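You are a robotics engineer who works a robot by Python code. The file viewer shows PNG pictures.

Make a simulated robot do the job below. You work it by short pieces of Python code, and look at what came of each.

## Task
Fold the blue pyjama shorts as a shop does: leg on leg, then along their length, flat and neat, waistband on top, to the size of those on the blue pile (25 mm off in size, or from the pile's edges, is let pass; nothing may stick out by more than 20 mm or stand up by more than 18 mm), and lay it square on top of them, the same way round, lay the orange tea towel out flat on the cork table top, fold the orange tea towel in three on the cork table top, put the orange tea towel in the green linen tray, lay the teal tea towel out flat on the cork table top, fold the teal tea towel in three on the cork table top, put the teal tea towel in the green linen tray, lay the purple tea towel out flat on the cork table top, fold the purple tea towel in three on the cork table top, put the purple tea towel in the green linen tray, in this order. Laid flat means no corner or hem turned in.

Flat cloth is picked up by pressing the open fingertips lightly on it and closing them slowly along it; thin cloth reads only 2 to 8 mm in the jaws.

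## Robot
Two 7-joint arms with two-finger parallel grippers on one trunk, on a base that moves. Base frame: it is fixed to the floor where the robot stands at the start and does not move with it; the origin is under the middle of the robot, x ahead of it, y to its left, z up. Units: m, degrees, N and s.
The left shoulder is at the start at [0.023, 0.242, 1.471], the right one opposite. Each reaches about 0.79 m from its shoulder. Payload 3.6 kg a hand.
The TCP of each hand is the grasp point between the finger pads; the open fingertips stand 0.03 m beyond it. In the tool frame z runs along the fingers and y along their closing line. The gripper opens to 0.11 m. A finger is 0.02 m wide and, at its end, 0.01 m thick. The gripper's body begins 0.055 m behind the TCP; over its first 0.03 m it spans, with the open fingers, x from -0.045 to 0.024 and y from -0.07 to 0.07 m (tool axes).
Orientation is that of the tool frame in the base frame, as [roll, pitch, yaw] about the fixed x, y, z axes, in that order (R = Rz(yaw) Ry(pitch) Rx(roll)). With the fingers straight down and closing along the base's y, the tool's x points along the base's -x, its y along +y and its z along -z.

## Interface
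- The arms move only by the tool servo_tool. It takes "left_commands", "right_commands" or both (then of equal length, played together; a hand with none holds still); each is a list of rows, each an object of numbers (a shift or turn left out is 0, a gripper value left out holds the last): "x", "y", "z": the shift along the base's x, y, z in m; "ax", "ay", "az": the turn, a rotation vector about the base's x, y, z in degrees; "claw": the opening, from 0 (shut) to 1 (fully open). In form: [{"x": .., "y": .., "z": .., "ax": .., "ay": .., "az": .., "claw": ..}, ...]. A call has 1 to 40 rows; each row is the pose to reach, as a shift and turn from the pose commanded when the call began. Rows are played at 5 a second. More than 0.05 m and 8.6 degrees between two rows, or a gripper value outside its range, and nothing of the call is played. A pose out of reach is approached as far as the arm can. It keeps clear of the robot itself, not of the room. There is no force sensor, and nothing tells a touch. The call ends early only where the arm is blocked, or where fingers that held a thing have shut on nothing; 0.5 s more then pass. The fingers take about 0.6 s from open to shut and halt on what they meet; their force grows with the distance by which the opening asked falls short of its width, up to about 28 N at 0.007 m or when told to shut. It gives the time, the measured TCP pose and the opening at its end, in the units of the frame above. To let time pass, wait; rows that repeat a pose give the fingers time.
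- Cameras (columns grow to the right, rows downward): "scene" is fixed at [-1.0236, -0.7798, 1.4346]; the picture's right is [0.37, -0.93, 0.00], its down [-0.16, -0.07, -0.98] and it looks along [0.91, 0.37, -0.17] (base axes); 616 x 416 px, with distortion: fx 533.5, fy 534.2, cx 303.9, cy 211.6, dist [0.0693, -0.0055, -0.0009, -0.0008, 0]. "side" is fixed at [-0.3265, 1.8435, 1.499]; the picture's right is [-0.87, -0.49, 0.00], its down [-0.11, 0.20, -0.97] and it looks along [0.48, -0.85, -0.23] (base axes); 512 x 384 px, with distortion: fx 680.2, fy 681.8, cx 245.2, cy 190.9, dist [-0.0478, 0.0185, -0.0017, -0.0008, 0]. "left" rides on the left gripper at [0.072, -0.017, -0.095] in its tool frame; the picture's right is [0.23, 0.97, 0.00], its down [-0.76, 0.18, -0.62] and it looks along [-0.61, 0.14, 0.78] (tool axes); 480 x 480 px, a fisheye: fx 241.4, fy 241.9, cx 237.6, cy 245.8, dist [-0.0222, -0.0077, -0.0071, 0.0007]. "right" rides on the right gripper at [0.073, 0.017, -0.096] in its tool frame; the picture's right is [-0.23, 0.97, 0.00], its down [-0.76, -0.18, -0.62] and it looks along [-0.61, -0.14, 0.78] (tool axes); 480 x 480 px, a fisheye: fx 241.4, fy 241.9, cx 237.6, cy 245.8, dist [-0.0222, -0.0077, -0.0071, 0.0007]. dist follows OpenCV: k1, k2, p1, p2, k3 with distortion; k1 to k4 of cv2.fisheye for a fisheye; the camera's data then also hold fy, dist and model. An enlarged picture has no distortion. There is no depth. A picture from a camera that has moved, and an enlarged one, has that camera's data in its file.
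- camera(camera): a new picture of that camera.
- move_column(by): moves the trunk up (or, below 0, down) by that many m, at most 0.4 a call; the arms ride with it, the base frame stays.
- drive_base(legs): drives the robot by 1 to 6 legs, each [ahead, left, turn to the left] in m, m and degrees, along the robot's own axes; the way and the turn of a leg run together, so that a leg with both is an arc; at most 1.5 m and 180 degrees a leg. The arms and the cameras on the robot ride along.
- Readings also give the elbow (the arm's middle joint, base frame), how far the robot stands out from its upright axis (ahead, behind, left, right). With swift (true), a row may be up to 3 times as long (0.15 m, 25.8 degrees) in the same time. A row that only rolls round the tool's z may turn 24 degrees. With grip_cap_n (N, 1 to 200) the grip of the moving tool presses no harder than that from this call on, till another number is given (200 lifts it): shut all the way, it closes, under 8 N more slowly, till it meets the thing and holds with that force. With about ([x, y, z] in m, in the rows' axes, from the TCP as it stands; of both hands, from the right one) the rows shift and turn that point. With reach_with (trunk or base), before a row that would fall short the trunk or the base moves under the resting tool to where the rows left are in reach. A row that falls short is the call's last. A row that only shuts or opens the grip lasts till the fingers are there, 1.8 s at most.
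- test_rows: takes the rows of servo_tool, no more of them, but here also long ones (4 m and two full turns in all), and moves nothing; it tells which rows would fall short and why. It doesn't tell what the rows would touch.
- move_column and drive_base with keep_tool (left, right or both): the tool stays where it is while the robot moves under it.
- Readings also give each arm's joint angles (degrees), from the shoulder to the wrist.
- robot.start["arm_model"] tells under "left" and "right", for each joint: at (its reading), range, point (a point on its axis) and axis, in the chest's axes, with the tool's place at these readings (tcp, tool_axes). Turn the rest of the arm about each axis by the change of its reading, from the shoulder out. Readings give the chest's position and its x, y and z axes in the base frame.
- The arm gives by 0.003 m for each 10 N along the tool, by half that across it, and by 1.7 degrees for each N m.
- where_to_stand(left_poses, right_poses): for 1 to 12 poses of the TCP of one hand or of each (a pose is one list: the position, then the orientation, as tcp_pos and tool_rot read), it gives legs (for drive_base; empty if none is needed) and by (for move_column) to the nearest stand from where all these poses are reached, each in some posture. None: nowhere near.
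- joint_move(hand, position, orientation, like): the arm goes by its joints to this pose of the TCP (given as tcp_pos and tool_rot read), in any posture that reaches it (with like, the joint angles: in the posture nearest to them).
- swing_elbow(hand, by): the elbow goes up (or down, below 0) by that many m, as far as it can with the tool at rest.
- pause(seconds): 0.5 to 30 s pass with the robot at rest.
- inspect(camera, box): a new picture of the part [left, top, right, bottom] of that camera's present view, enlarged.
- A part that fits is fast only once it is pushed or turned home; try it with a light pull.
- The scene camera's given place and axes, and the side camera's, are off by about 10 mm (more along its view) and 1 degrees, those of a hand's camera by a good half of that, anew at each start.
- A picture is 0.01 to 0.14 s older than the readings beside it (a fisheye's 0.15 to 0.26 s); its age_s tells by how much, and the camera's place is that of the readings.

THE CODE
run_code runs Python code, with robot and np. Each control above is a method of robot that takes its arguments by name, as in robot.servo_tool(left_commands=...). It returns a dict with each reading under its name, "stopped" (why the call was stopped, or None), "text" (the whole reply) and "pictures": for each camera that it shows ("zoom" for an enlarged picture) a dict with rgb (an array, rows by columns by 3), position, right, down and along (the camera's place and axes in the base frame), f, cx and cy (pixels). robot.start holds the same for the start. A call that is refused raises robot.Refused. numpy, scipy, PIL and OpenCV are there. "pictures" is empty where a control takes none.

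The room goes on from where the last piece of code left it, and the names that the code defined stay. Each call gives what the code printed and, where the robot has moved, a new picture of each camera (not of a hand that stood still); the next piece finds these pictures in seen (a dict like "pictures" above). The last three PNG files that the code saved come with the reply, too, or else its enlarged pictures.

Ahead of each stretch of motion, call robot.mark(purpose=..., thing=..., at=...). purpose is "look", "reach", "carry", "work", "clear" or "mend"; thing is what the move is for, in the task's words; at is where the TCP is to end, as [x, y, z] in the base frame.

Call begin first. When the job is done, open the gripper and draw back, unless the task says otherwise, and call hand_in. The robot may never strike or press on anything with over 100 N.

Request:
begin()

```text
The code runs in /workdir/runs/start0.
clock: 0.0
left_tcp_pos: [0.4381, -0.0209, 1.4315]
left_tool_rot: [-179.9, 0.3, -179.6]
left_finger_gap: 0.11
left_joint angles: [118.6, 4.2, -101.8, 74.9, -95.2, 107.6, -146.5]
left_elbow: [0.3019, 0.2361, 1.613]
right_tcp_pos: [0.305, -0.3612, 1.4813]
right_tool_rot: [-179.7, 0.6, -180.0]
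right_finger_gap: 0.11
right_joint angles: [4.7, 130.9, 11.2, 117.0, 163.9, -100.8, 58.5]
right_elbow: [0.0359, -0.4739, 1.6811]
trunk travel left (down, up): [-0.584, 0.179]
robot x, y, heading: [0.0005, 0.0034, -0.1]
stands out: [0.49, 0.28, 0.3, 0.55]
chest position: [0.0037, -0.0004, 1.471]
chest axes: [[1.0, 0.0, -0.0093], [0.0, 1.0, 0.0002], [0.0093, -0.0002, 1.0]]
at 0 s; pictures: scene, right, left, side
```

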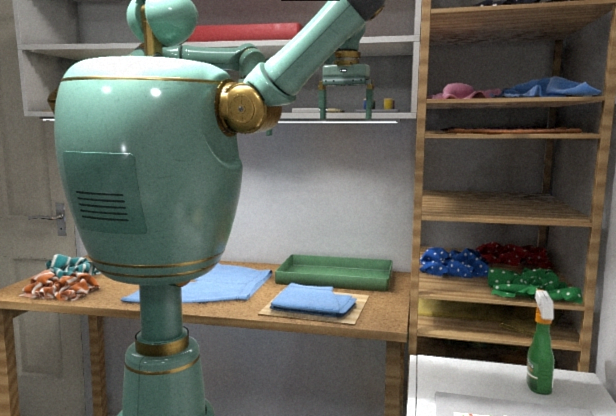

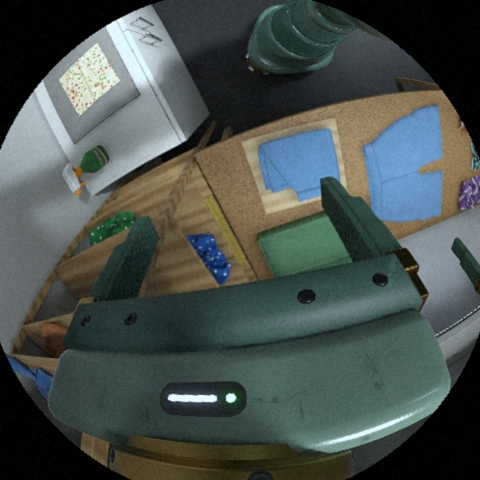

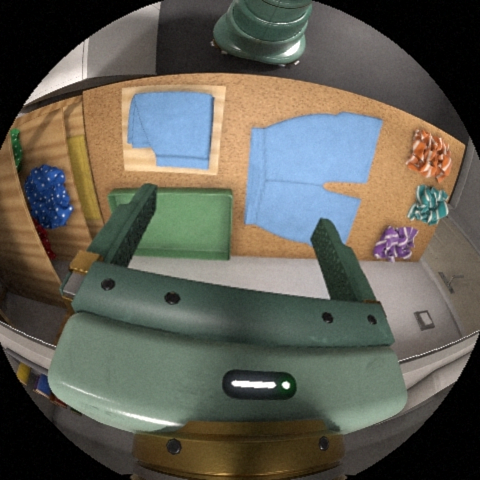

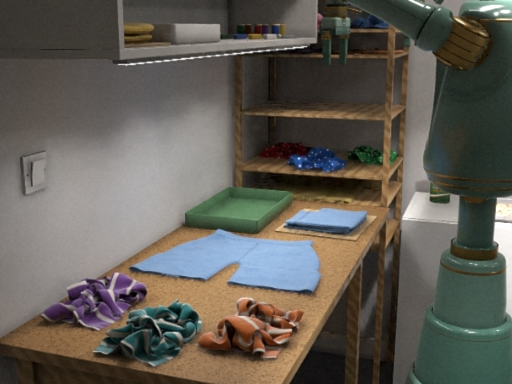

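```python
import json
s=robot.start
for k,v in s.items():
    if k not in('pictures','text'): print(k,':',v)
for c,p in s['pictures'].items():
    print(c,{k:(v if k!='rgb' else v.shape) for k,v in p.items()})
import os; print(os.getcwd(), os.listdir('.'))
print([m for m in dir(robot) if not m.startswith('_')])
```

```text
stopped : None
clock : 0.0
left_tcp_pos : [0.4381, -0.0209, 1.4315]
left_tool_rot : [-179.9, 0.3, -179.6]
left_finger_gap : 0.11
left_joint angles : [118.6, 4.2, -101.8, 74.9, -95.2, 107.6, -146.5]
left_elbow : [0.3019, 0.2361, 1.613]
right_tcp_pos : [0.305, -0.3612, 1.4813]
right_tool_rot : [-179.7, 0.6, -180.0]
right_finger_gap : 0.11
right_joint angles : [4.7, 130.9, 11.2, 117.0, 163.9, -100.8, 58.5]
right_elbow : [0.0359, -0.4739, 1.6811]
trunk travel left (down, up) : [-0.584, 0.179]
robot x, y, heading : [0.0005, 0.0034, -0.1]
stands out : [0.49, 0.28, 0.3, 0.55]
chest position : [0.0037, -0.0004, 1.471]
chest axes : [[1.0, 0.0, -0.0093], [0.0, 1.0, 0.0002], [0.0093, -0.0002, 1.0]]
arm_model : {'left': {'at': [118.59, 4.2, -101.82, 74.86, -95.2, 107.62, -146.5], 'range': [[-66.0, 170.0], [-23.0, 147.0], [-147.0, 147.0], [2.0, 144.0], [-164.0, 164.0], [-164.0, 164.0], [-172.0, 172.0]], 'point': [[0.0195, 0.1739, 0.0002], [0.0195, 0.242, 0.0002], [0.1015, 0.2488, 0.0449], [0.2974, 0.2364, 0.1449], [0.3562, 0.1608, 0.158], [0.4314, -0.02, 0.155], [0.4322, -0.0201, 0.1]], 'axis': [[0.0, -1.0, 0.0002], [-0.4788, 0.0002, 0.8779], [-0.8756, -0.0733, -0.4775], [0.4554, 0.2041, -0.8665], [-0.384, 0.9232, 0.0156], [0.4648, 0.7266, 0.506], [-0.0153, 0.0018, 0.9999]], 'slides': [False, False, False, False, False, False, False], 'tcp': [0.4343, -0.0203, -0.035], 'tool_axes': [[-0.9999, -0.0075, -0.0153], [-0.0075, 1.0, -0.0019], [0.0153, -0.0018, -0.9999]]},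 'right': {'at': [4.71, 130.91, 11.22, 117.01, 163.85, -100.83, 58.54], 'range': [[-66.0, 170.0], [-23.0, 147.0], [-147.0, 147.0], [2.0, 144.0], [-164.0, 164.0], [-164.0, 164.0], [-172.0, 172.0]], 'point': [[0.0195, -0.1734, 0.0003], [0.0195, -0.2414, 0.0003], [0.0144, -0.3122, 0.0614], [0.0308, -0.4735, 0.2106], [0.1237, -0.4494, 0.2219], [0.297, -0.3599, 0.2036], [0.2981, -0.3602, 0.1486]], 'axis': [[0.0, -1.0, 0.0002], [-0.9966, 0.0, -0.0825], [-0.054, -0.7557, 0.6527], [-0.2551, 0.6424, 0.7226], [0.8847, 0.4567, -0.0937], [0.7486, -0.4541, -0.483], [0.0201, -0.0048, -0.9998]], 'slides': [False, False, False, False, False, False, False], 'tcp': [0.3008, -0.3608, 0.0136], 'tool_axes': [[-0.9998, -0.0003, -0.0201], [-0.0003, 1.0, -0.0048], [0.0201, -0.0048, -0.9998]]}}
scene {'position': array([-1.0236, -0.7798,  1.4346]), 'right': array([ 0.3742, -0.9274,  0.    ]), 'down': array([-0.1617, -0.0652, -0.9847]), 'along': array([ 0.9132,  0.3684, -0.1743]), 'f': 533.5, 'cx': 303.9, 'cy': 211.6, 'fy': 534.2, 'dist': array([ 0.0693, -0.0055, -0.0009, -0.0008,  0.    ]), 'model': 'radial', 'age_s': 0.098, 'rgb': (416, 616, 3)}
right {'position': array([ 0.2318, -0.3442,  1.5756]), 'right': array([ 0.2268,  0.9739, -0.0023]), 'down': array([ 0.7547, -0.1742,  0.6325]), 'along': array([ 0.6157, -0.1452, -0.7745]), 'f': 241.4, 'cx': 237.6, 'cy': 245.8, 'fy': 241.9, 'dist': array([-0.0222, -0.0077, -0.0071,  0.0007]), 'model': 'fisheye', 'age_s': 0.181, 'rgb': (480, 480, 3)}
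left {'position': array([ 0.366 , -0.0387,  1.5271]), 'right': array([-0.2347,  0.9721, -0.0034]), 'down': array([0.7562, 0.1848, 0.6276]), 'along': array([ 0.6107,  0.1447, -0.7785]), 'f': 241.4, 'cx': 237.6, 'cy': 245.8, 'fy': 241.9, 'dist': array([-0.0222, -0.0077, -0.0071,  0.0007]), 'model': 'fisheye', 'age_s': 0.2, 'rgb': (480, 480, 3)}
side {'position': array([-0.3265,  1.8435,  1.499 ]), 'right': array([-0.8714, -0.4906,  0.    ]), 'down': array([-0.1107,  0.1967, -0.9742]), 'along': array([ 0.478 , -0.8489, -0.2257]), 'f': 680.2, 'cx': 245.2, 'cy': 190.9, 'fy': 681.8, 'dist': array([-0.0478,  0.0185, -0.0017, -0.0008,  0.    ]), 'model': 'radial', 'age_s': 0.073, 'rgb': (384, 512, 3)}
/workdir/runs/start0 ['now.json', '.link', '.new', '.mark', '.shown', 'printed.txt', 'pics']
['Refused', 'start']
at 0 s; pictures: none, as the robot has not moved
```

```python
import cv2, numpy as np
from PIL import Image, ImageDraw
from scipy.spatial.transform import Rotation as Rot
np.set_printoptions(precision=4,suppress=True,linewidth=150)
def camR(p): return np.stack([p['right'],p['down'],p['along']],1)  # cam->base
def Kof(p): return np.array([[p['f'],0,p['cx']],[0,p.get('fy',p['f']),p['cy']],[0,0,1.]])
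def rays(p,uv):
    uv=np.array(uv,float).reshape(-1,1,2); m=p.get('model',None)
    if m=='fisheye':
        x=(uv[:,0,0]-p['cx'])/p['f']; y=(uv[:,0,1]-p['cy'])/p['fy']; td=np.hypot(x,y); k=p['dist']; t=td.copy()
        for i in range(20):
            f=t*(1+k[0]*t**2+k[1]*t**4+k[2]*t**6+k[3]*t**8)-td
            df=1+3*k[0]*t**2+5*k[1]*t**4+7*k[2]*t**6+9*k[3]*t**8
            t-=f/df
        s=np.sin(t)/np.maximum(td,1e-9); d=np.stack([x*s,y*s,np.cos(t)],1)
    else:
        dist=p.get('dist',None)
        if dist is None: dist=np.zeros(5)
        n=cv2.undistortPoints(uv,Kof(p),np.array(dist,float)).reshape(-1,2)
        d=np.c_[n,np.ones(len(n))]; d/=np.linalg.norm(d,axis=1)[:,None]
    return d@camR(p).T
def onz(p,uv,z):
    d=rays(p,uv); t=(z-p['position'][2])/d[:,2]; return p['position']+d*t[:,None]
def proj(p,P):
    P=np.array(P,float).reshape(-1,3); c=(P-p['position'])@camR(p); m=p.get('model',None)
    if m=='fisheye':
        r=np.hypot(c[:,0],c[:,1]); t=np.arctan2(r,c[:,2]); k=p['dist']
        td=t*(1+k[0]*t**2+k[1]*t**4+k[2]*t**6+k[3]*t**8); s=td/np.maximum(r,1e-9)
        return np.stack([p['cx']+p['f']*c[:,0]*s,p['cy']+p['fy']*c[:,1]*s],1)
    x=c[:,0]/c[:,2]; y=c[:,1]/c[:,2]; d=p.get('dist',None)
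    if d is not None:
        r2=x*x+y*y; g=1+d[0]*r2+d[1]*r2**2+d[4]*r2**3
        x,y=x*g+2*d[2]*x*y+d[3]*(r2+2*x*x), y*g+d[2]*(r2+2*y*y)+2*d[3]*x*y
    o=np.stack([p['cx']+p['f']*x,p['cy']+p.get('fy',p['f'])*y],1); o[c[:,2]<=0]=-1e4
    return o
def tri(obs):
    A=np.zeros((3,3));b=np.zeros(3);L=[]
    for p,uv in obs:
        d=rays(p,[uv])[0];M=np.eye(3)-np.outer(d,d);A+=M;b+=M@p['position'];L.append((M,p['position']))
    X=np.linalg.solve(A,b); return X,[float(np.linalg.norm(M@(X-o))) for M,o in L]
def save(name,rgb,scale=1):
    im=Image.fromarray(np.asarray(rgb).astype(np.uint8))
    if scale!=1: im=im.resize((int(im.width*scale),int(im.height*scale)),Image.LANCZOS)
    im.save(name)
S0=robot.start['pictures']
z1=robot.inspect(camera='side',box=[0,170,400,384])['pictures']['zoom']
z2=robot.inspect(camera='scene',box=[0,230,420,350])['pictures']['zoom']
z3=robot.inspect(camera='left',box=[70,60,480,290])['pictures']['zoom']
for z in (z1,z2,z3): print({k:(v if k!='rgb' else v.shape) for k,v in z.items()})
```

```text
{'position': array([-0.3265,  1.8435,  1.499 ]), 'right': array([-0.8714, -0.4906,  0.    ]), 'down': array([-0.1107,  0.1967, -0.9742]), 'along': array([ 0.478 , -0.8489, -0.2257]), 'f': 863.1, 'cx': 314.0, 'cy': 124.9, 'age_s': 0.073, 'rgb': (384, 512, 3)}
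{'position': array([-1.0236, -0.7798,  1.4346]), 'right': array([ 0.3742, -0.9274,  0.    ]), 'down': array([-0.1617, -0.0652, -0.9847]), 'along': array([ 0.9132,  0.3684, -0.1743]), 'f': 795.7, 'cx': 443.2, 'cy': 105.5, 'age_s': 0.098, 'rgb': (417, 616, 3)}
{'position': array([ 0.366 , -0.0387,  1.5271]), 'right': array([-0.2347,  0.9721, -0.0034]), 'down': array([0.7562, 0.1848, 0.6276]), 'along': array([ 0.6107,  0.1447, -0.7785]), 'f': 140.4, 'cx': 178.8, 'cy': 300.8, 'age_s': 0.2, 'rgb': (480, 480, 3)}
at 0 s; pictures: 002_zoom.png, 003_zoom.png, 004_zoom.png
```

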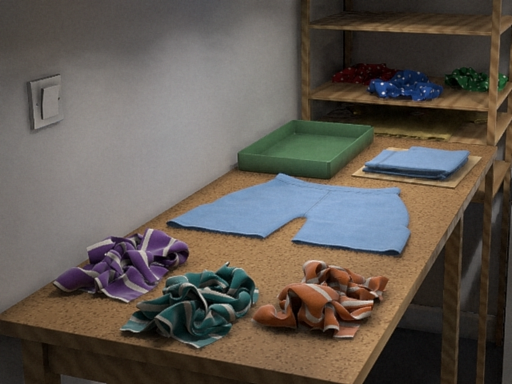

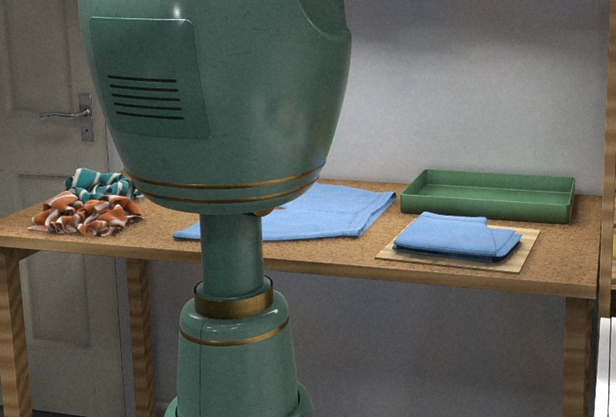

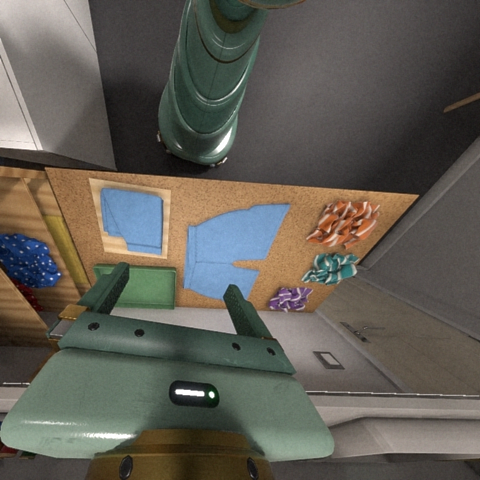

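```python
def zoom(cam,box): return robot.inspect(camera=cam,box=[int(b) for b in box])['pictures']['zoom']
zp=zoom('left',[115,70,235,190])
zs=zoom('left',[235,100,395,260])
zr=zoom('right',[235,105,355,225])
for z in (zp,zs,zr): print({k:(v if k!='rgb' else v.shape) for k,v in z.items()})
save('a.png',zp['rgb'],2);save('b.png',zs['rgb'],2);save('c.png',zr['rgb'],2)
```

```text
{'position': array([ 0.366 , -0.0387,  1.5271]), 'right': array([-0.2347,  0.9721, -0.0034]), 'down': array([0.7562, 0.1848, 0.6276]), 'along': array([ 0.6107,  0.1447, -0.7785]), 'f': 583.1, 'cx': 458.6, 'cy': 616.9, 'age_s': 0.2, 'rgb': (480, 480, 3)}
{'position': array([ 0.366 , -0.0387,  1.5271]), 'right': array([-0.2347,  0.9721, -0.0034]), 'down': array([0.7562, 0.1848, 0.6276]), 'along': array([ 0.6107,  0.1447, -0.7785]), 'f': 498.2, 'cx': 5.9, 'cy': 441.4, 'age_s': 0.2, 'rgb': (480, 480, 3)}
{'position': array([ 0.2318, -0.3442,  1.5756]), 'right': array([ 0.2268,  0.9739, -0.0023]), 'down': array([ 0.7547, -0.1742,  0.6325]), 'along': array([ 0.6157, -0.1452, -0.7745]), 'f': 725.9, 'cx': 17.6, 'cy': 542.2, 'age_s': 0.181, 'rgb': (480, 480, 3)}
at 0 s; pictures: a.png, b.png, c.png
```

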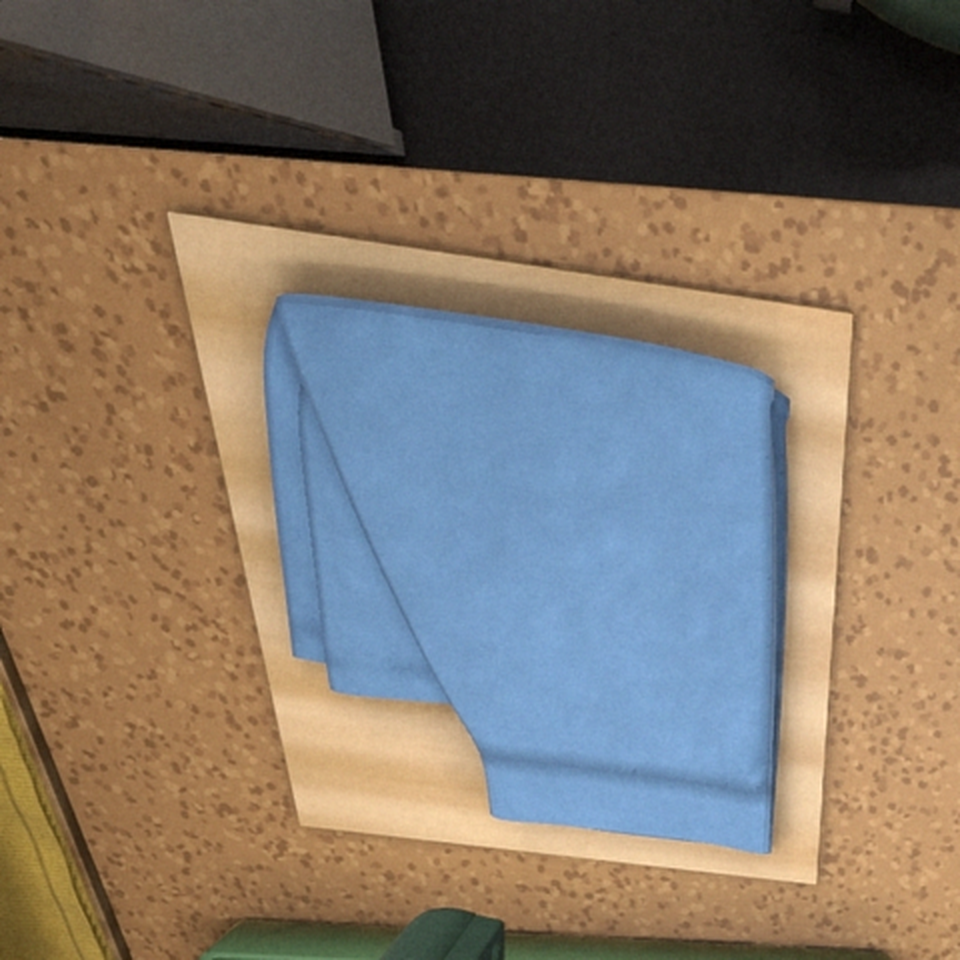

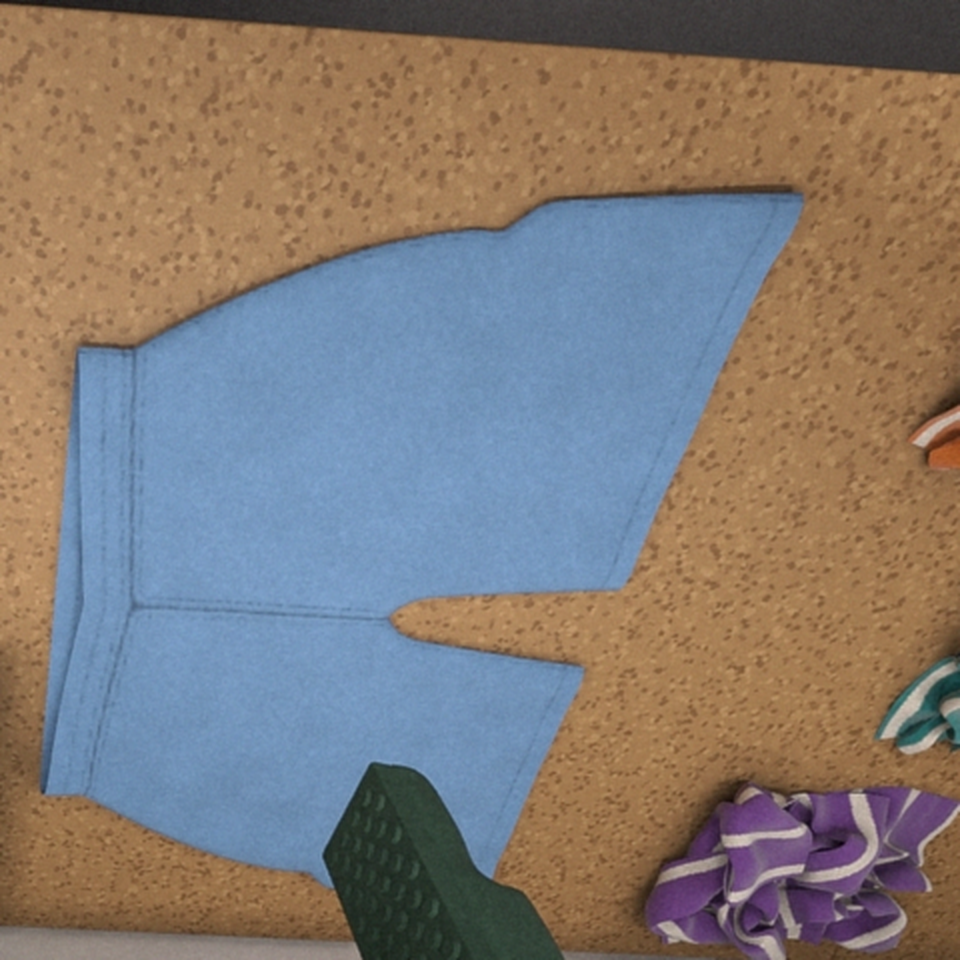

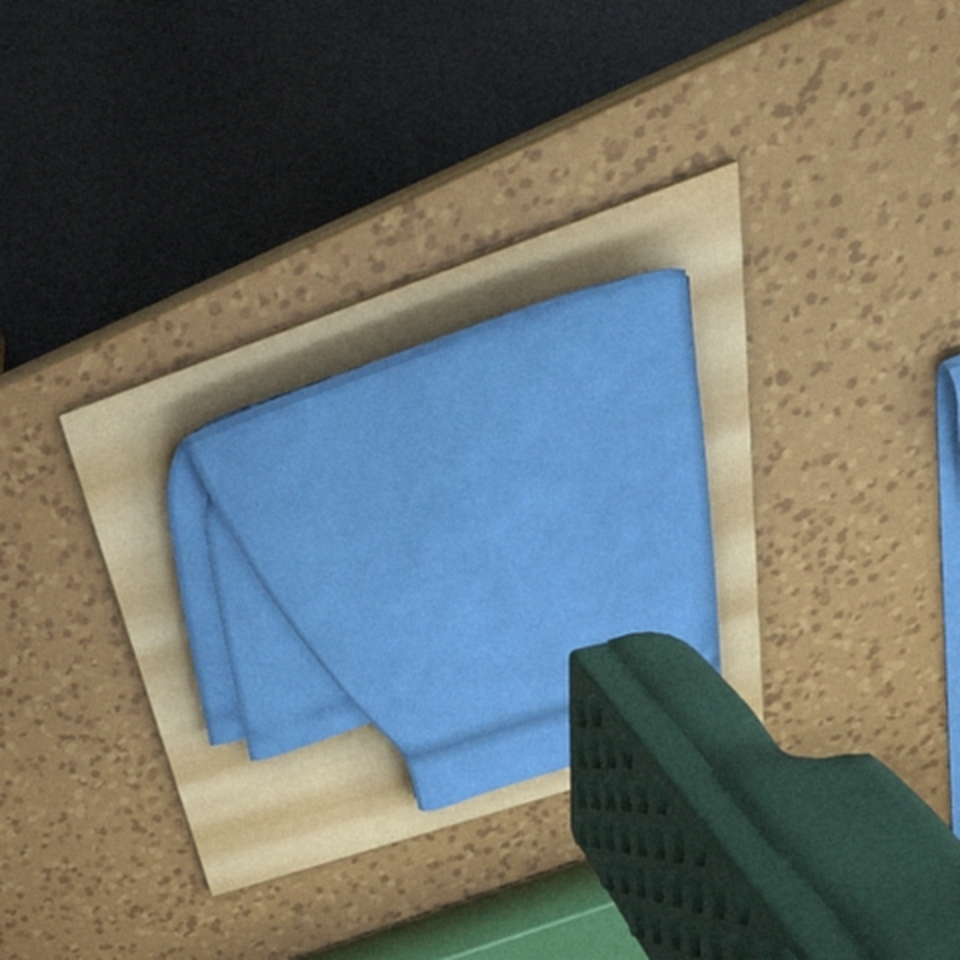

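```python
L=np.array([[168,212],[852,315],[817,883],[300,824]])/2
R=np.array([[60,415],[737,162],[0,0],[212,894]])/2
for i in (0,1,3): print(tri([(zp,L[i]-.25),(zr,R[i]-.25)]))
for a,b in [((493,816),(423,810)),((332,690),(252,760)),((294,656),(212,743))]:
    print('pile',tri([(zp,np.array(a)/2-.25),(zr,np.array(b)/2-.25)]))
zsc=zoom('scene',[250,250,400,330]); zsi=zoom('side',[270,180,390,270])
zsi2=zoom('side',[120,200,340,320])
save('a.png',zsc['rgb'],2);save('b.png',zsi['rgb'],2);save('c.png',zsi2['rgb'],2)
```

```text
(array([ 0.4196, -0.3773,  0.8299]), [0.0019675938741865002, 0.0019675938741865115])
(array([ 0.3832, -0.0701,  0.8385]), [0.002525746149986284, 0.0025257461499861877])
(array([ 0.6997, -0.3462,  0.8285]), [0.0050953746776074196, 0.005095374677607601])
pile (array([ 0.6542, -0.2247,  0.8583]), [0.004609829561065211, 0.004609829561065324])
pile (array([ 0.6073, -0.3122,  0.8515]), [0.004048976048115778, 0.004048976048115877])
pile (array([ 0.5949, -0.332 ,  0.8478]), [0.003439701723889143, 0.0034397017238894214])
at 0 s; pictures: a.png, b.png, c.png
```

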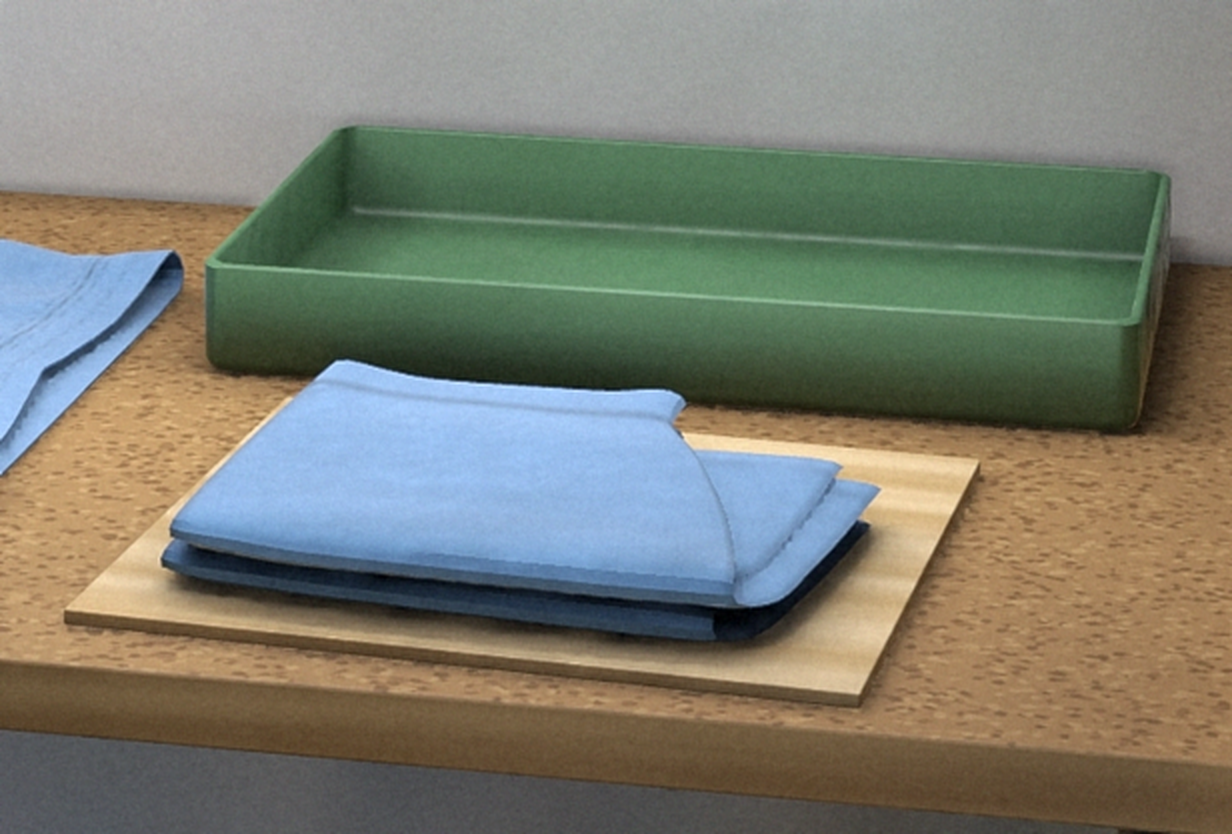

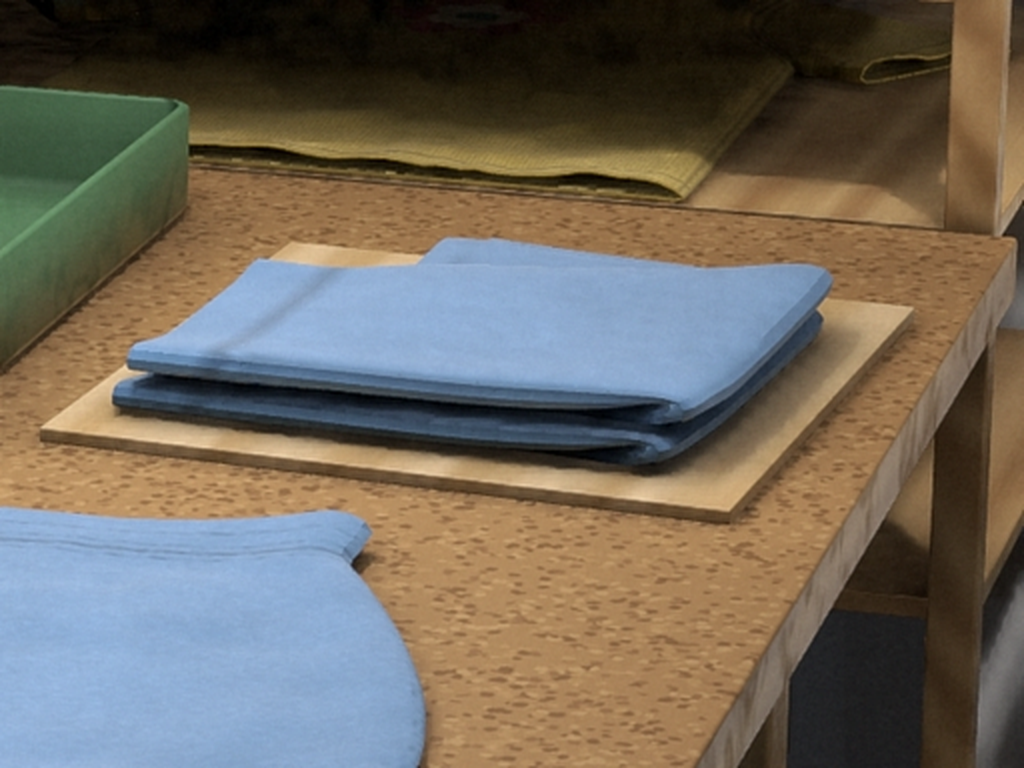

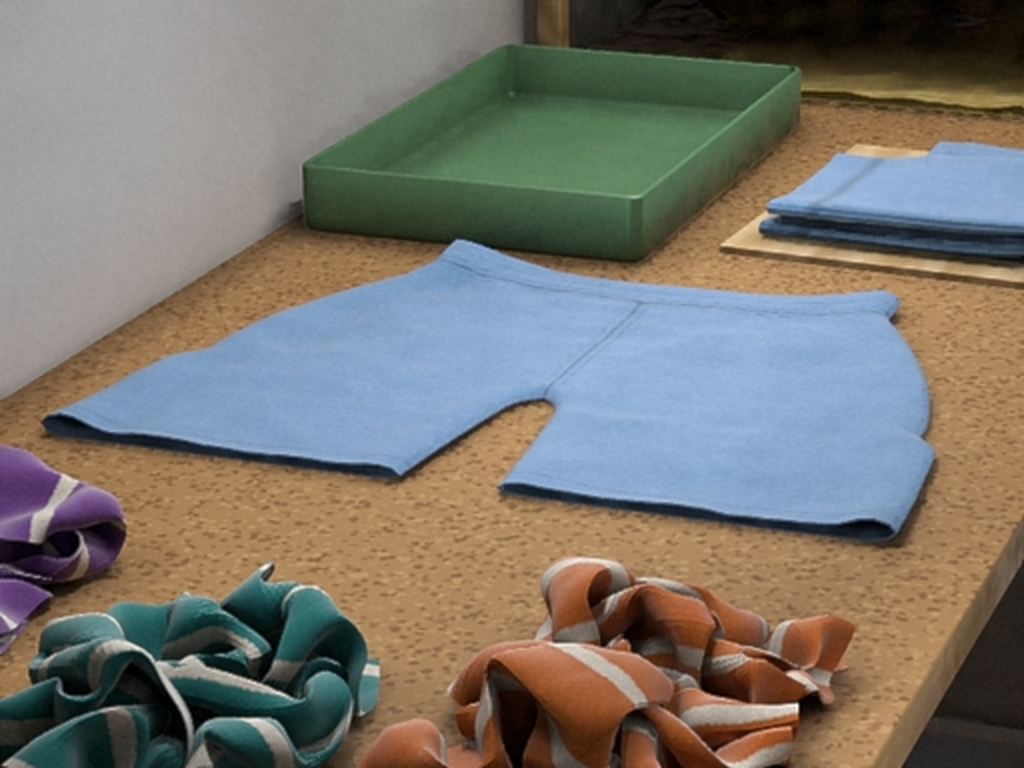

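```python
from scipy.optimize import least_squares
def adj(p,d):
    q=dict(p); Rm=camR(p); R2=Rm@Rot.from_rotvec(d[3:]).as_matrix()
    q['position']=p['position']+Rm@d[:3]; q['right'],q['down'],q['along']=R2.T; return q
h=lambda a:np.array(a,float)/2-.25
obs={'A':[('left',zp,h((168,212))),('right',zr,h((60,415))),('scene',zsc,h((862,697))),('side',zsi,h((913,309)))],
'B':[('left',zp,h((852,315))),('right',zr,h((737,162))),('scene',zsc,h((65,611))),('side',zsi,h((731,512)))],
'C':[('left',zp,h((817,883))),('side',zsi,h((40,428)))],
'D':[('left',zp,h((300,824))),('right',zr,h((212,894))),('scene',zsc,h((980,460))),('side',zsi,h((293,242)))],
'TNL':[('scene',zsc,h((209,262))),('side',zsi2,h((640,197)))],
'TFL':[('scene',zsc,h((345,126))),('side',zsi2,h((304,164)))],
'TFR':[('scene',zsc,h((1168,174))),('side',zsi2,h((508,44)))],
'TNR':[('scene',zsc,h((1138,322))),('side',zsi2,h((800,67)))],
'crotch':[('left',zs,h((389,620))),('side',zsi2,h((546,398)))],
'wmid':[('left',zs,h((134,606))),('side',zsi2,h((641,303)))],
'in1':[('left',zs,h((623,588))),('side',zsi2,h((500,486)))],
'in2':[('left',zs,h((584,667))),('side',zsi2,h((402,473)))],
'pw1':[('left',zp,h((493,816))),('right',zr,h((423,810))),('scene',zsc,h((680,393))),('side',zsi,h((260,259)))],
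'pw2':[('left',zp,h((769,851))),('scene',zsc,h((340,360))),('side',zsi,h((130,347)))],
'ph':[('left',zp,h((332,690))),('right',zr,h((252,760))),('scene',zsc,h((840,464)))],
}
cams=['left','right','scene','side']; names=list(obs)
X0=np.array([tri([(p,uv) for c,p,uv in obs[n]])[0] for n in names])
def res(v):
    D={c:v[6*i:6*i+6] for i,c in enumerate(cams)}; X=v[24:].reshape(-1,3); r=[]
    for n,x in zip(names,X):
        for c,p,uv in obs[n]: r+=list((proj(adj(p,D[c]),x)[0]-uv)/1.0)
    for c in cams:
        s=(0.004,np.radians(.4)) if c in('left','right') else (0.008,np.radians(.7))
        r+=list(D[c][:3]/s[0])+list(D[c][3:]/s[1])
    zb=X[:4,2]; r+=list((zb-zb.mean())/0.0005); zb=X[4:8,2]; r+=list((zb-zb.mean())/0.001)
    return np.array(r)
o=least_squares(res,np.r_[np.zeros(24),X0.ravel()],loss='soft_l1')
CAL={c:o.x[6*i:6*i+6] for i,c in enumerate(cams)}
for c in cams: print(c,CAL[c][:3],np.degrees(CAL[c][3:]))
for n,x in zip(names,o.x[24:].reshape(-1,3)): print(n,x)
print(np.round(o.fun,1))
```

```text
left [-0.0013 -0.0003 -0.0058] [ 0.0851 -0.5323  0.305 ]
right [ 0.002  -0.0015  0.0027] [0.5356 0.1712 0.0681]
scene [ 0.0065 -0.005   0.0024] [ 0.345   0.0323 -0.2968]
side [-0.002   0.0038 -0.0026] [-0.4033 -0.36    0.0244]
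A [ 0.4091 -0.3714  0.8561]
B [ 0.376  -0.0731  0.8561]
C [ 0.6437 -0.043   0.8563]
D [ 0.677  -0.3419  0.8564]
TNL [0.6793 0.0094 0.9004]
TFL [0.9301 0.0519 0.8999]
TFR [ 0.9991 -0.3462  0.8999]
TNR [ 0.7506 -0.3896  0.9004]
crotch [0.5942 0.2844 0.8538]
wmid [0.6262 0.1035 0.8579]
in1 [0.5362 0.4319 0.857 ]
in2 [0.5961 0.4403 0.8564]
pw1 [ 0.6367 -0.2248  0.882 ]
pw2 [ 0.6224 -0.0771  0.8829]
ph [ 0.5894 -0.3086  0.8777]
[ 0.4 -0.2 -0.2  0.6 -0.1 -0.4  0.5 -0.1  0.3 -0.8  0.1  0.2  0.4 -0.2 -0.3  0.  -0.1  0.1  0.   0.3 -0.2 -0.1 -0.5 -0.9 -0.1  0.1 -1.1  0.1 -0.
  0.5 -0.2 -0.3  0.  -0.3  0.1  0.1 -0.  -0.2  0.1 -0.1 -0.   0.3 -0.2 -0.2 -0.1 -1.2 -0.7 -0.3  0.   0.3  0.2  0.1  0.   0.3  0.2  0.1  0.   0.
  0.   0.   0.1  0.6  0.2  0.   0.   0.6  0.4 -0.4 -4.4  0.9 -1.  -0.1  0.3  0.4  0.2 -0.   0.4 -0.4  0.7 -0.1 -0.3 -0.1 -1.4  0.2 -1.3  0.8  0.5
 -0.4  0.7  1.3  0.4  0.2  0.8 -0.6  0.3  0.5  0.  -0.4 -0.3  0.5 -0.3 -0.6 -0.5  0.  -0.3 -0.2  0.2  0.3  0.3 -0.2 -0.3  0.2]
at 0 s; pictures: none, as the robot has not moved
```

```python
ZT=0.851
def C(c,p): return adj(p,CAL[c])
def ortho(pics,x0,x1,y0,y1,z,res=0.001,grid=0.05,name=None):
    # image: up=+x, left=+y
    xs=np.arange(x1,x0,-res); ys=np.arange(y1,y0,-res)
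    Y,X=np.meshgrid(ys,xs); P=np.stack([X.ravel(),Y.ravel(),np.full(X.size,z)],1)
    out=np.zeros(X.shape+(3,),np.uint8)
    for p in pics:
        uv=proj(p,P).astype(np.float32).reshape(X.shape+(2,)); H,W=p['rgb'].shape[:2]
        ok=(uv[...,0]>=1)&(uv[...,0]<W-2)&(uv[...,1]>=1)&(uv[...,1]<H-2)
        im=cv2.remap(np.ascontiguousarray(p['rgb']),uv[...,0],uv[...,1],cv2.INTER_CUBIC); out[ok]=im[ok]
    raw=out.copy()
    if name:
        im=Image.fromarray(out); d=ImageDraw.Draw(im,'RGBA')
        if grid:
            for x in np.arange(np.ceil(x0/grid)*grid,x1,grid):
                r=(x1-x)/res; d.line([(0,r),(im.width,r)],fill=(255,255,255,70)); d.text((2,r-10),'%.2f'%x,fill=(255,255,0,255))
            for y in np.arange(np.ceil(y0/grid)*grid,y1,grid):
                c=(y1-y)/res; d.line([(c,0),(c,im.height)],fill=(255,255,255,70)); d.text((c+2,2),'%.2f'%y,fill=(255,255,0,255))
        im.save(name)
    return raw
tiles=[C('left',S0['left'])]
for bx in [[80,70,200,190],[170,60,290,180],[260,70,380,190],[350,90,470,210],[90,160,210,280],[180,160,300,280],[270,160,390,280],[355,160,475,280]]:
    tiles.append(C('left',zoom('left',bx)))
_=ortho(tiles,0.25,1.1,-0.55,1.05,ZT,0.001,0.05,'a.png')
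tr=[C('right',S0['right'])]
for bx in [[350,90,470,210],[360,140,470,250],[240,110,360,230]]: tr.append(C('right',zoom('right',bx)))
_=ortho(tr,0.25,1.1,-0.55,1.05,ZT,0.001,0.05,'b.png')
```

```text
at 0 s; pictures: a.png, b.png
```

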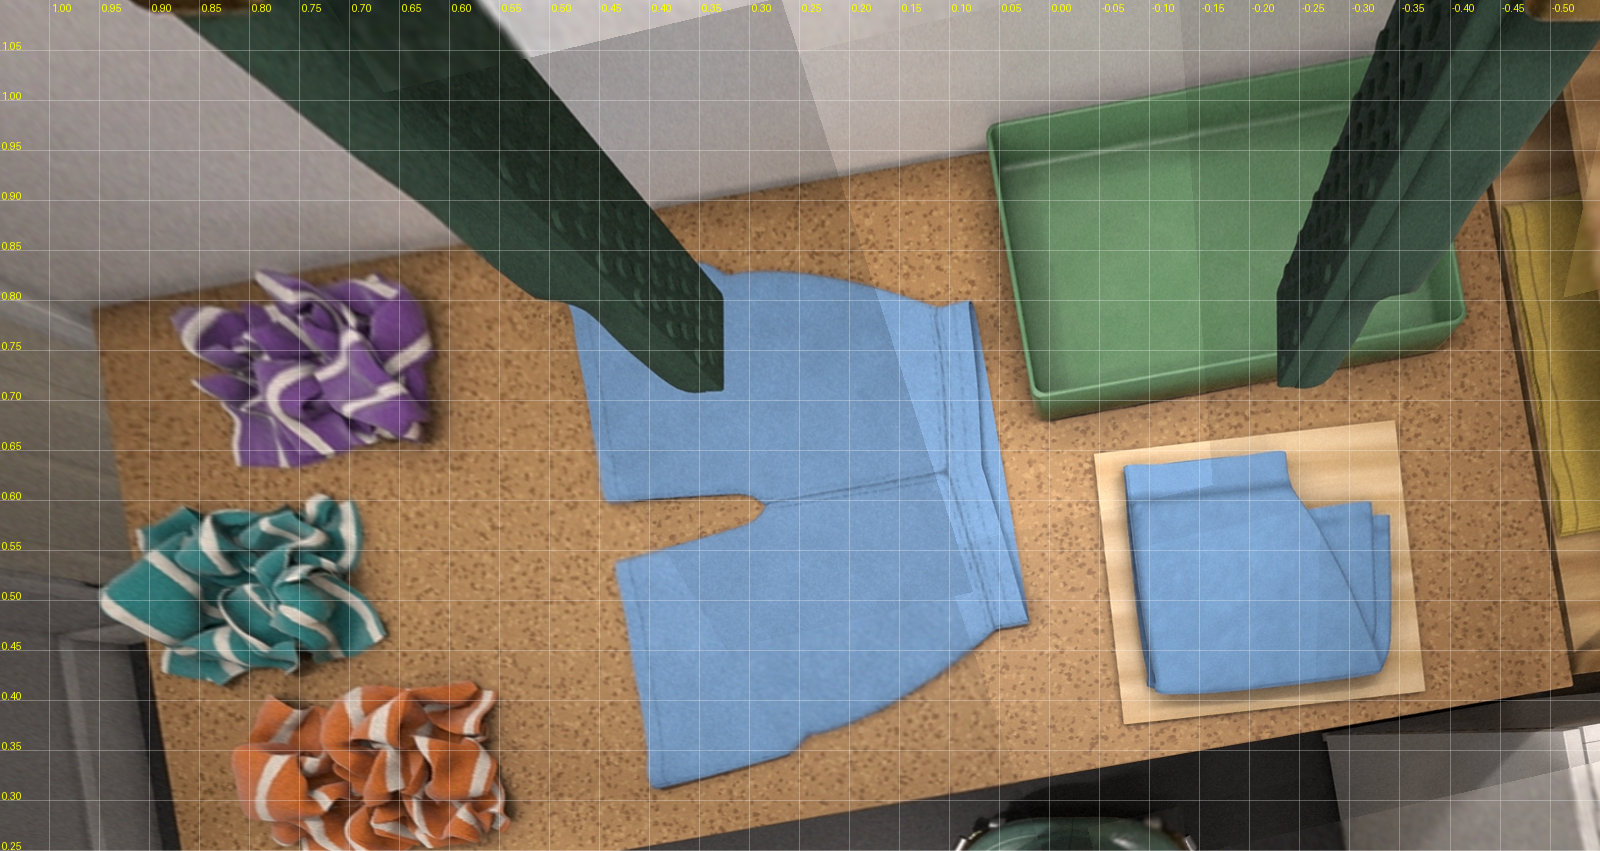

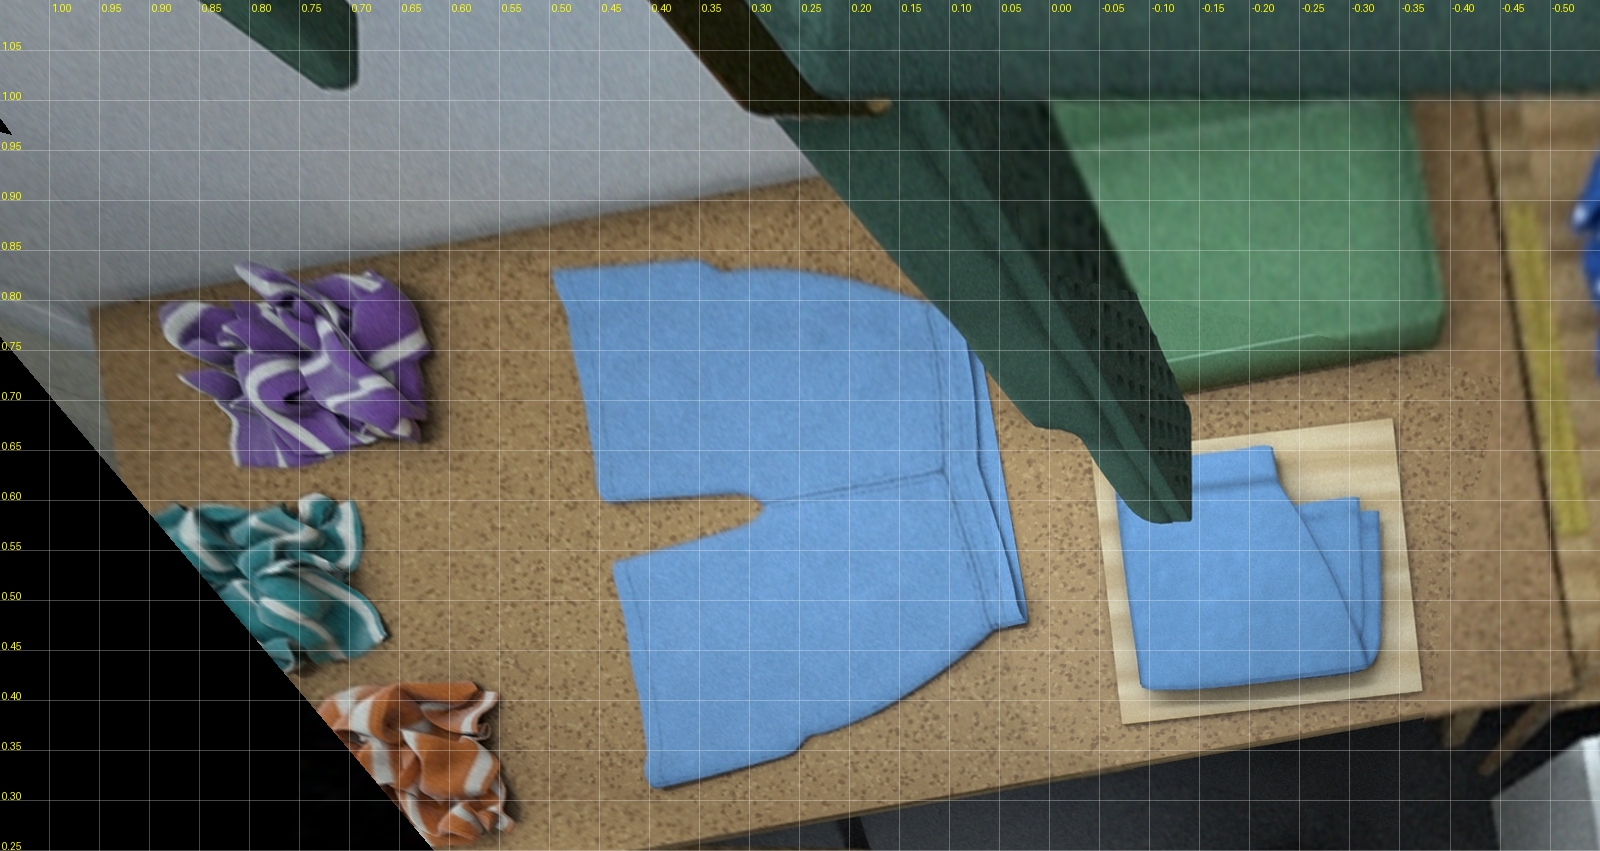

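```python
import time
TH=np.radians(9.8); U=np.array([np.cos(TH),np.sin(TH),0]); V=np.array([-np.sin(TH),np.cos(TH),0]); Z=np.array([0,0,1.])
RT=np.stack([U,V,Z],1)
def W(u,v=None,z=None):
    p=np.array(u,float) if v is None else np.array([u,v,z],float)
    return p@RT.T
def T(p): return np.array(p,float)@RT
save('a.png',S0['scene']['rgb'],2); save('b.png',S0['side']['rgb'],2); save('c.png',S0['right']['rgb'],2)
```

```text
at 0 s; pictures: a.png, b.png, c.png
```

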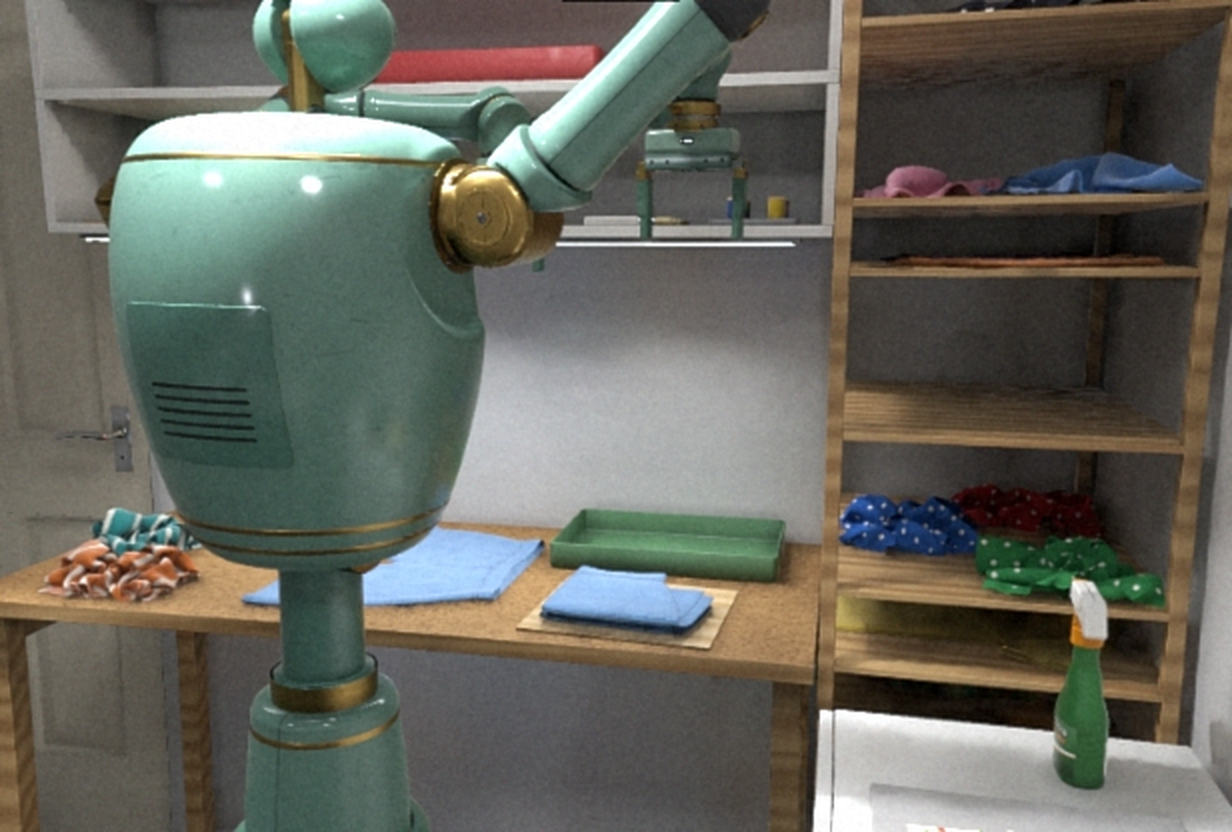

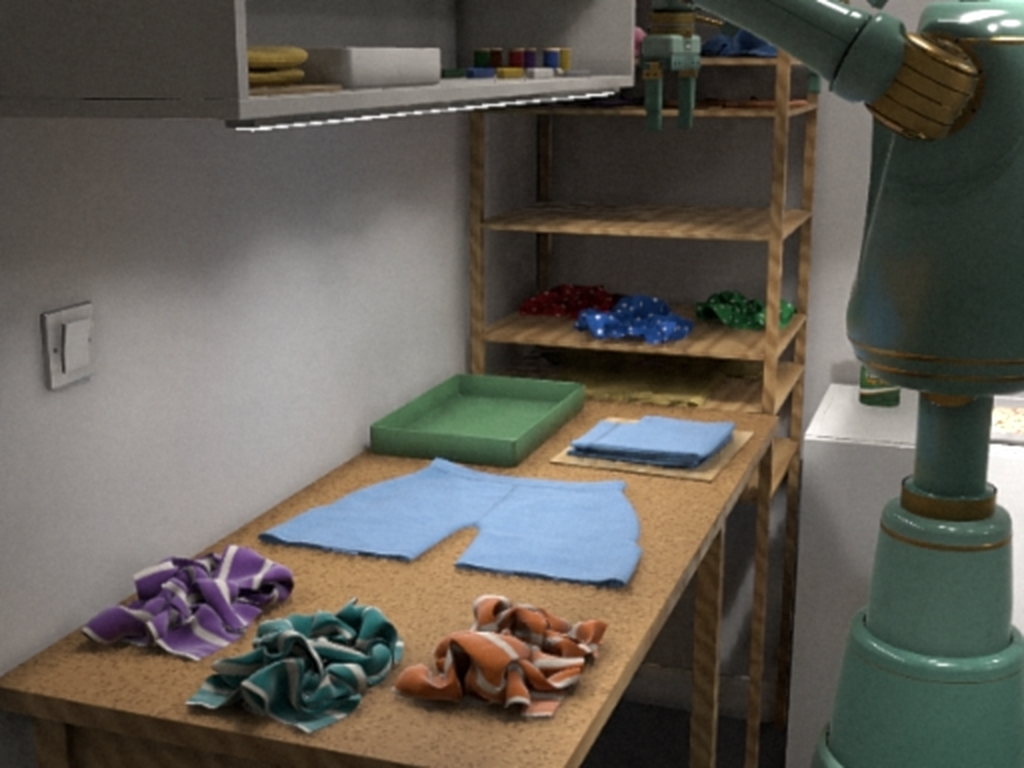

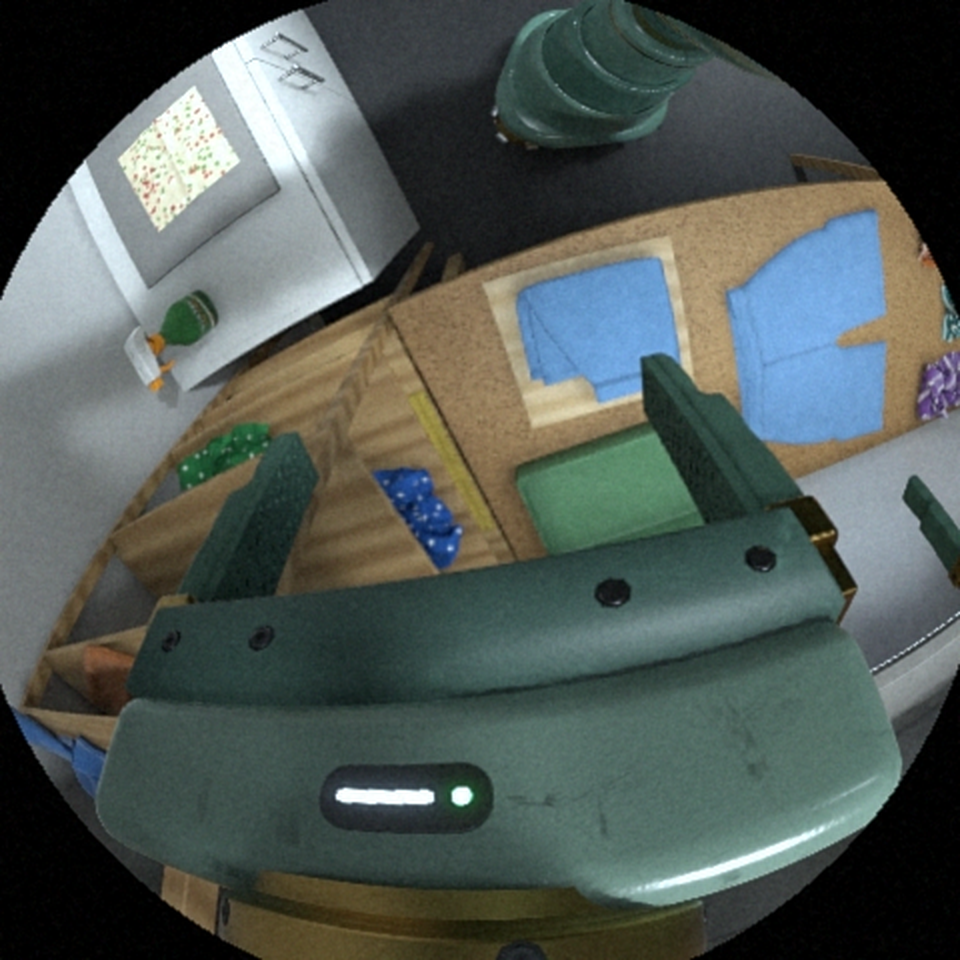

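```python
sc=C('scene',S0['scene']); si=C('side',S0['side']); ri=C('right',S0['right']); le=C('left',S0['left'])
for n,ob in {'cab R bottom front':[(sc,h((832,237))),(si,h((634,86)))],'cab L':[(sc,h((49,232))),(si,h((240,120)))],
 'machine corner':[(sc,h((820,711))),(si,h((832,384))),(ri,h((365,283)))],'mach far':[(sc,h((1190,746))),(ri,h((186,392)))],
 'table FR':[(sc,h((815,668))),(si,h((776,417))),(ri,h((388,312)))],'bottle top':[(sc,h((1085,582))),(ri,h((145,355)))],
 'torso bottom':[(sc,h((322,570))),(si,h((955,393)))]}.items():
    X,e=tri(ob); print(n,T(X),np.round(e,3))
# torso front outline from side (on plane y=0)
for uv in [(847,330),(860,360),(885,385),(868,200),(875,110),(880,520),(850,620),(815,760)]:
    d=rays(si,[h(uv)])[0]; t=(0.05-si['position'][1])/d[1]; print(uv,si['position']+t*d)
def px2t(c,r): return T([1.1-r*0.001,1.05-c*0.001,ZT])[:2]
for n,(c,r) in dict(waistN=(1027,623),bandN=(996,630),hemN=(652,787),inN=(616,563),inF=(604,500),hemF=(553,270),waistF=(971,302),crotch=(765,505),wmid=(946,472),hipN=(806,738),hipN2=(790,755),hipF=(700,261),tabBL=(92,311),tabB=(985,152)).items(): print(n,px2t(c,r))
for n,x in zip(names,o.x[24:].reshape(-1,3)): print(n,T(x))
```

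```text
cab R bottom front [ 0.608  -0.5825  1.445 ] [0.001 0.001]
cab L [0.6108 0.8154 1.4428] [0. 0.]
machine corner [ 0.2359 -0.5978  0.8736] [0.045 0.042 0.026]
mach far [ 0.2749 -1.0463  0.8116] [0.001 0.001]
table FR [ 0.3242 -0.5868  0.848 ] [0.002 0.001 0.002]
bottle top [ 0.1619 -0.8817  1.0423] [0.01 0.01]
torso bottom [ 0.0065 -0.0046  1.0512] [0.005 0.005]
(847, 330) [0.1472 0.05   1.1378]
(860, 360) [0.1271 0.05   1.0986]
(885, 385) [0.0914 0.05   1.0682]
(868, 200) [0.1295 0.05   1.3132]
(875, 110) [0.1273 0.05   1.4292]
(880, 520) [0.0854 0.05   0.8784]
(850, 620) [0.1172 0.05   0.7243]
(815, 760) [0.154  0.05   0.4956]
waistN [ 0.474  -0.0585]
bandN [ 0.4723 -0.0268]
hemN [0.3762 0.3389]
inN [0.603  0.3363]
inF [0.6672 0.3374]
hemF [0.9025 0.3485]
waistF [ 0.7998 -0.058 ]
crotch [0.6348 0.1796]
wmid [ 0.6365 -0.0044]
hipN [0.3982 0.1788]
hipN2 [0.3842 0.1975]
hipF [0.8863 0.2021]
tabBL [0.9405 0.8097]
tabB [ 0.9452 -0.0973]
A [ 0.3399 -0.4356  0.8561]
B [ 0.3581 -0.1361  0.8561]
C [ 0.627  -0.1519  0.8563]
D [ 0.6089 -0.4522  0.8564]
TNL [ 0.671  -0.1064  0.9004]
TFL [ 0.9254 -0.1072  0.8999]
TFR [ 0.9256 -0.5112  0.8999]
TNR [ 0.6733 -0.5116  0.9004]
crotch [0.634  0.1791 0.8538]
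wmid [ 0.6347 -0.0046  0.8579]
in1 [0.6019 0.3344 0.857 ]
in2 [0.6623 0.3324 0.8564]
pw1 [ 0.5891 -0.3299  0.882 ]
pw2 [ 0.6002 -0.182   0.8829]
ph [ 0.5283 -0.4044  0.8777]
at 0 s; pictures: none, as the robot has not moved
```

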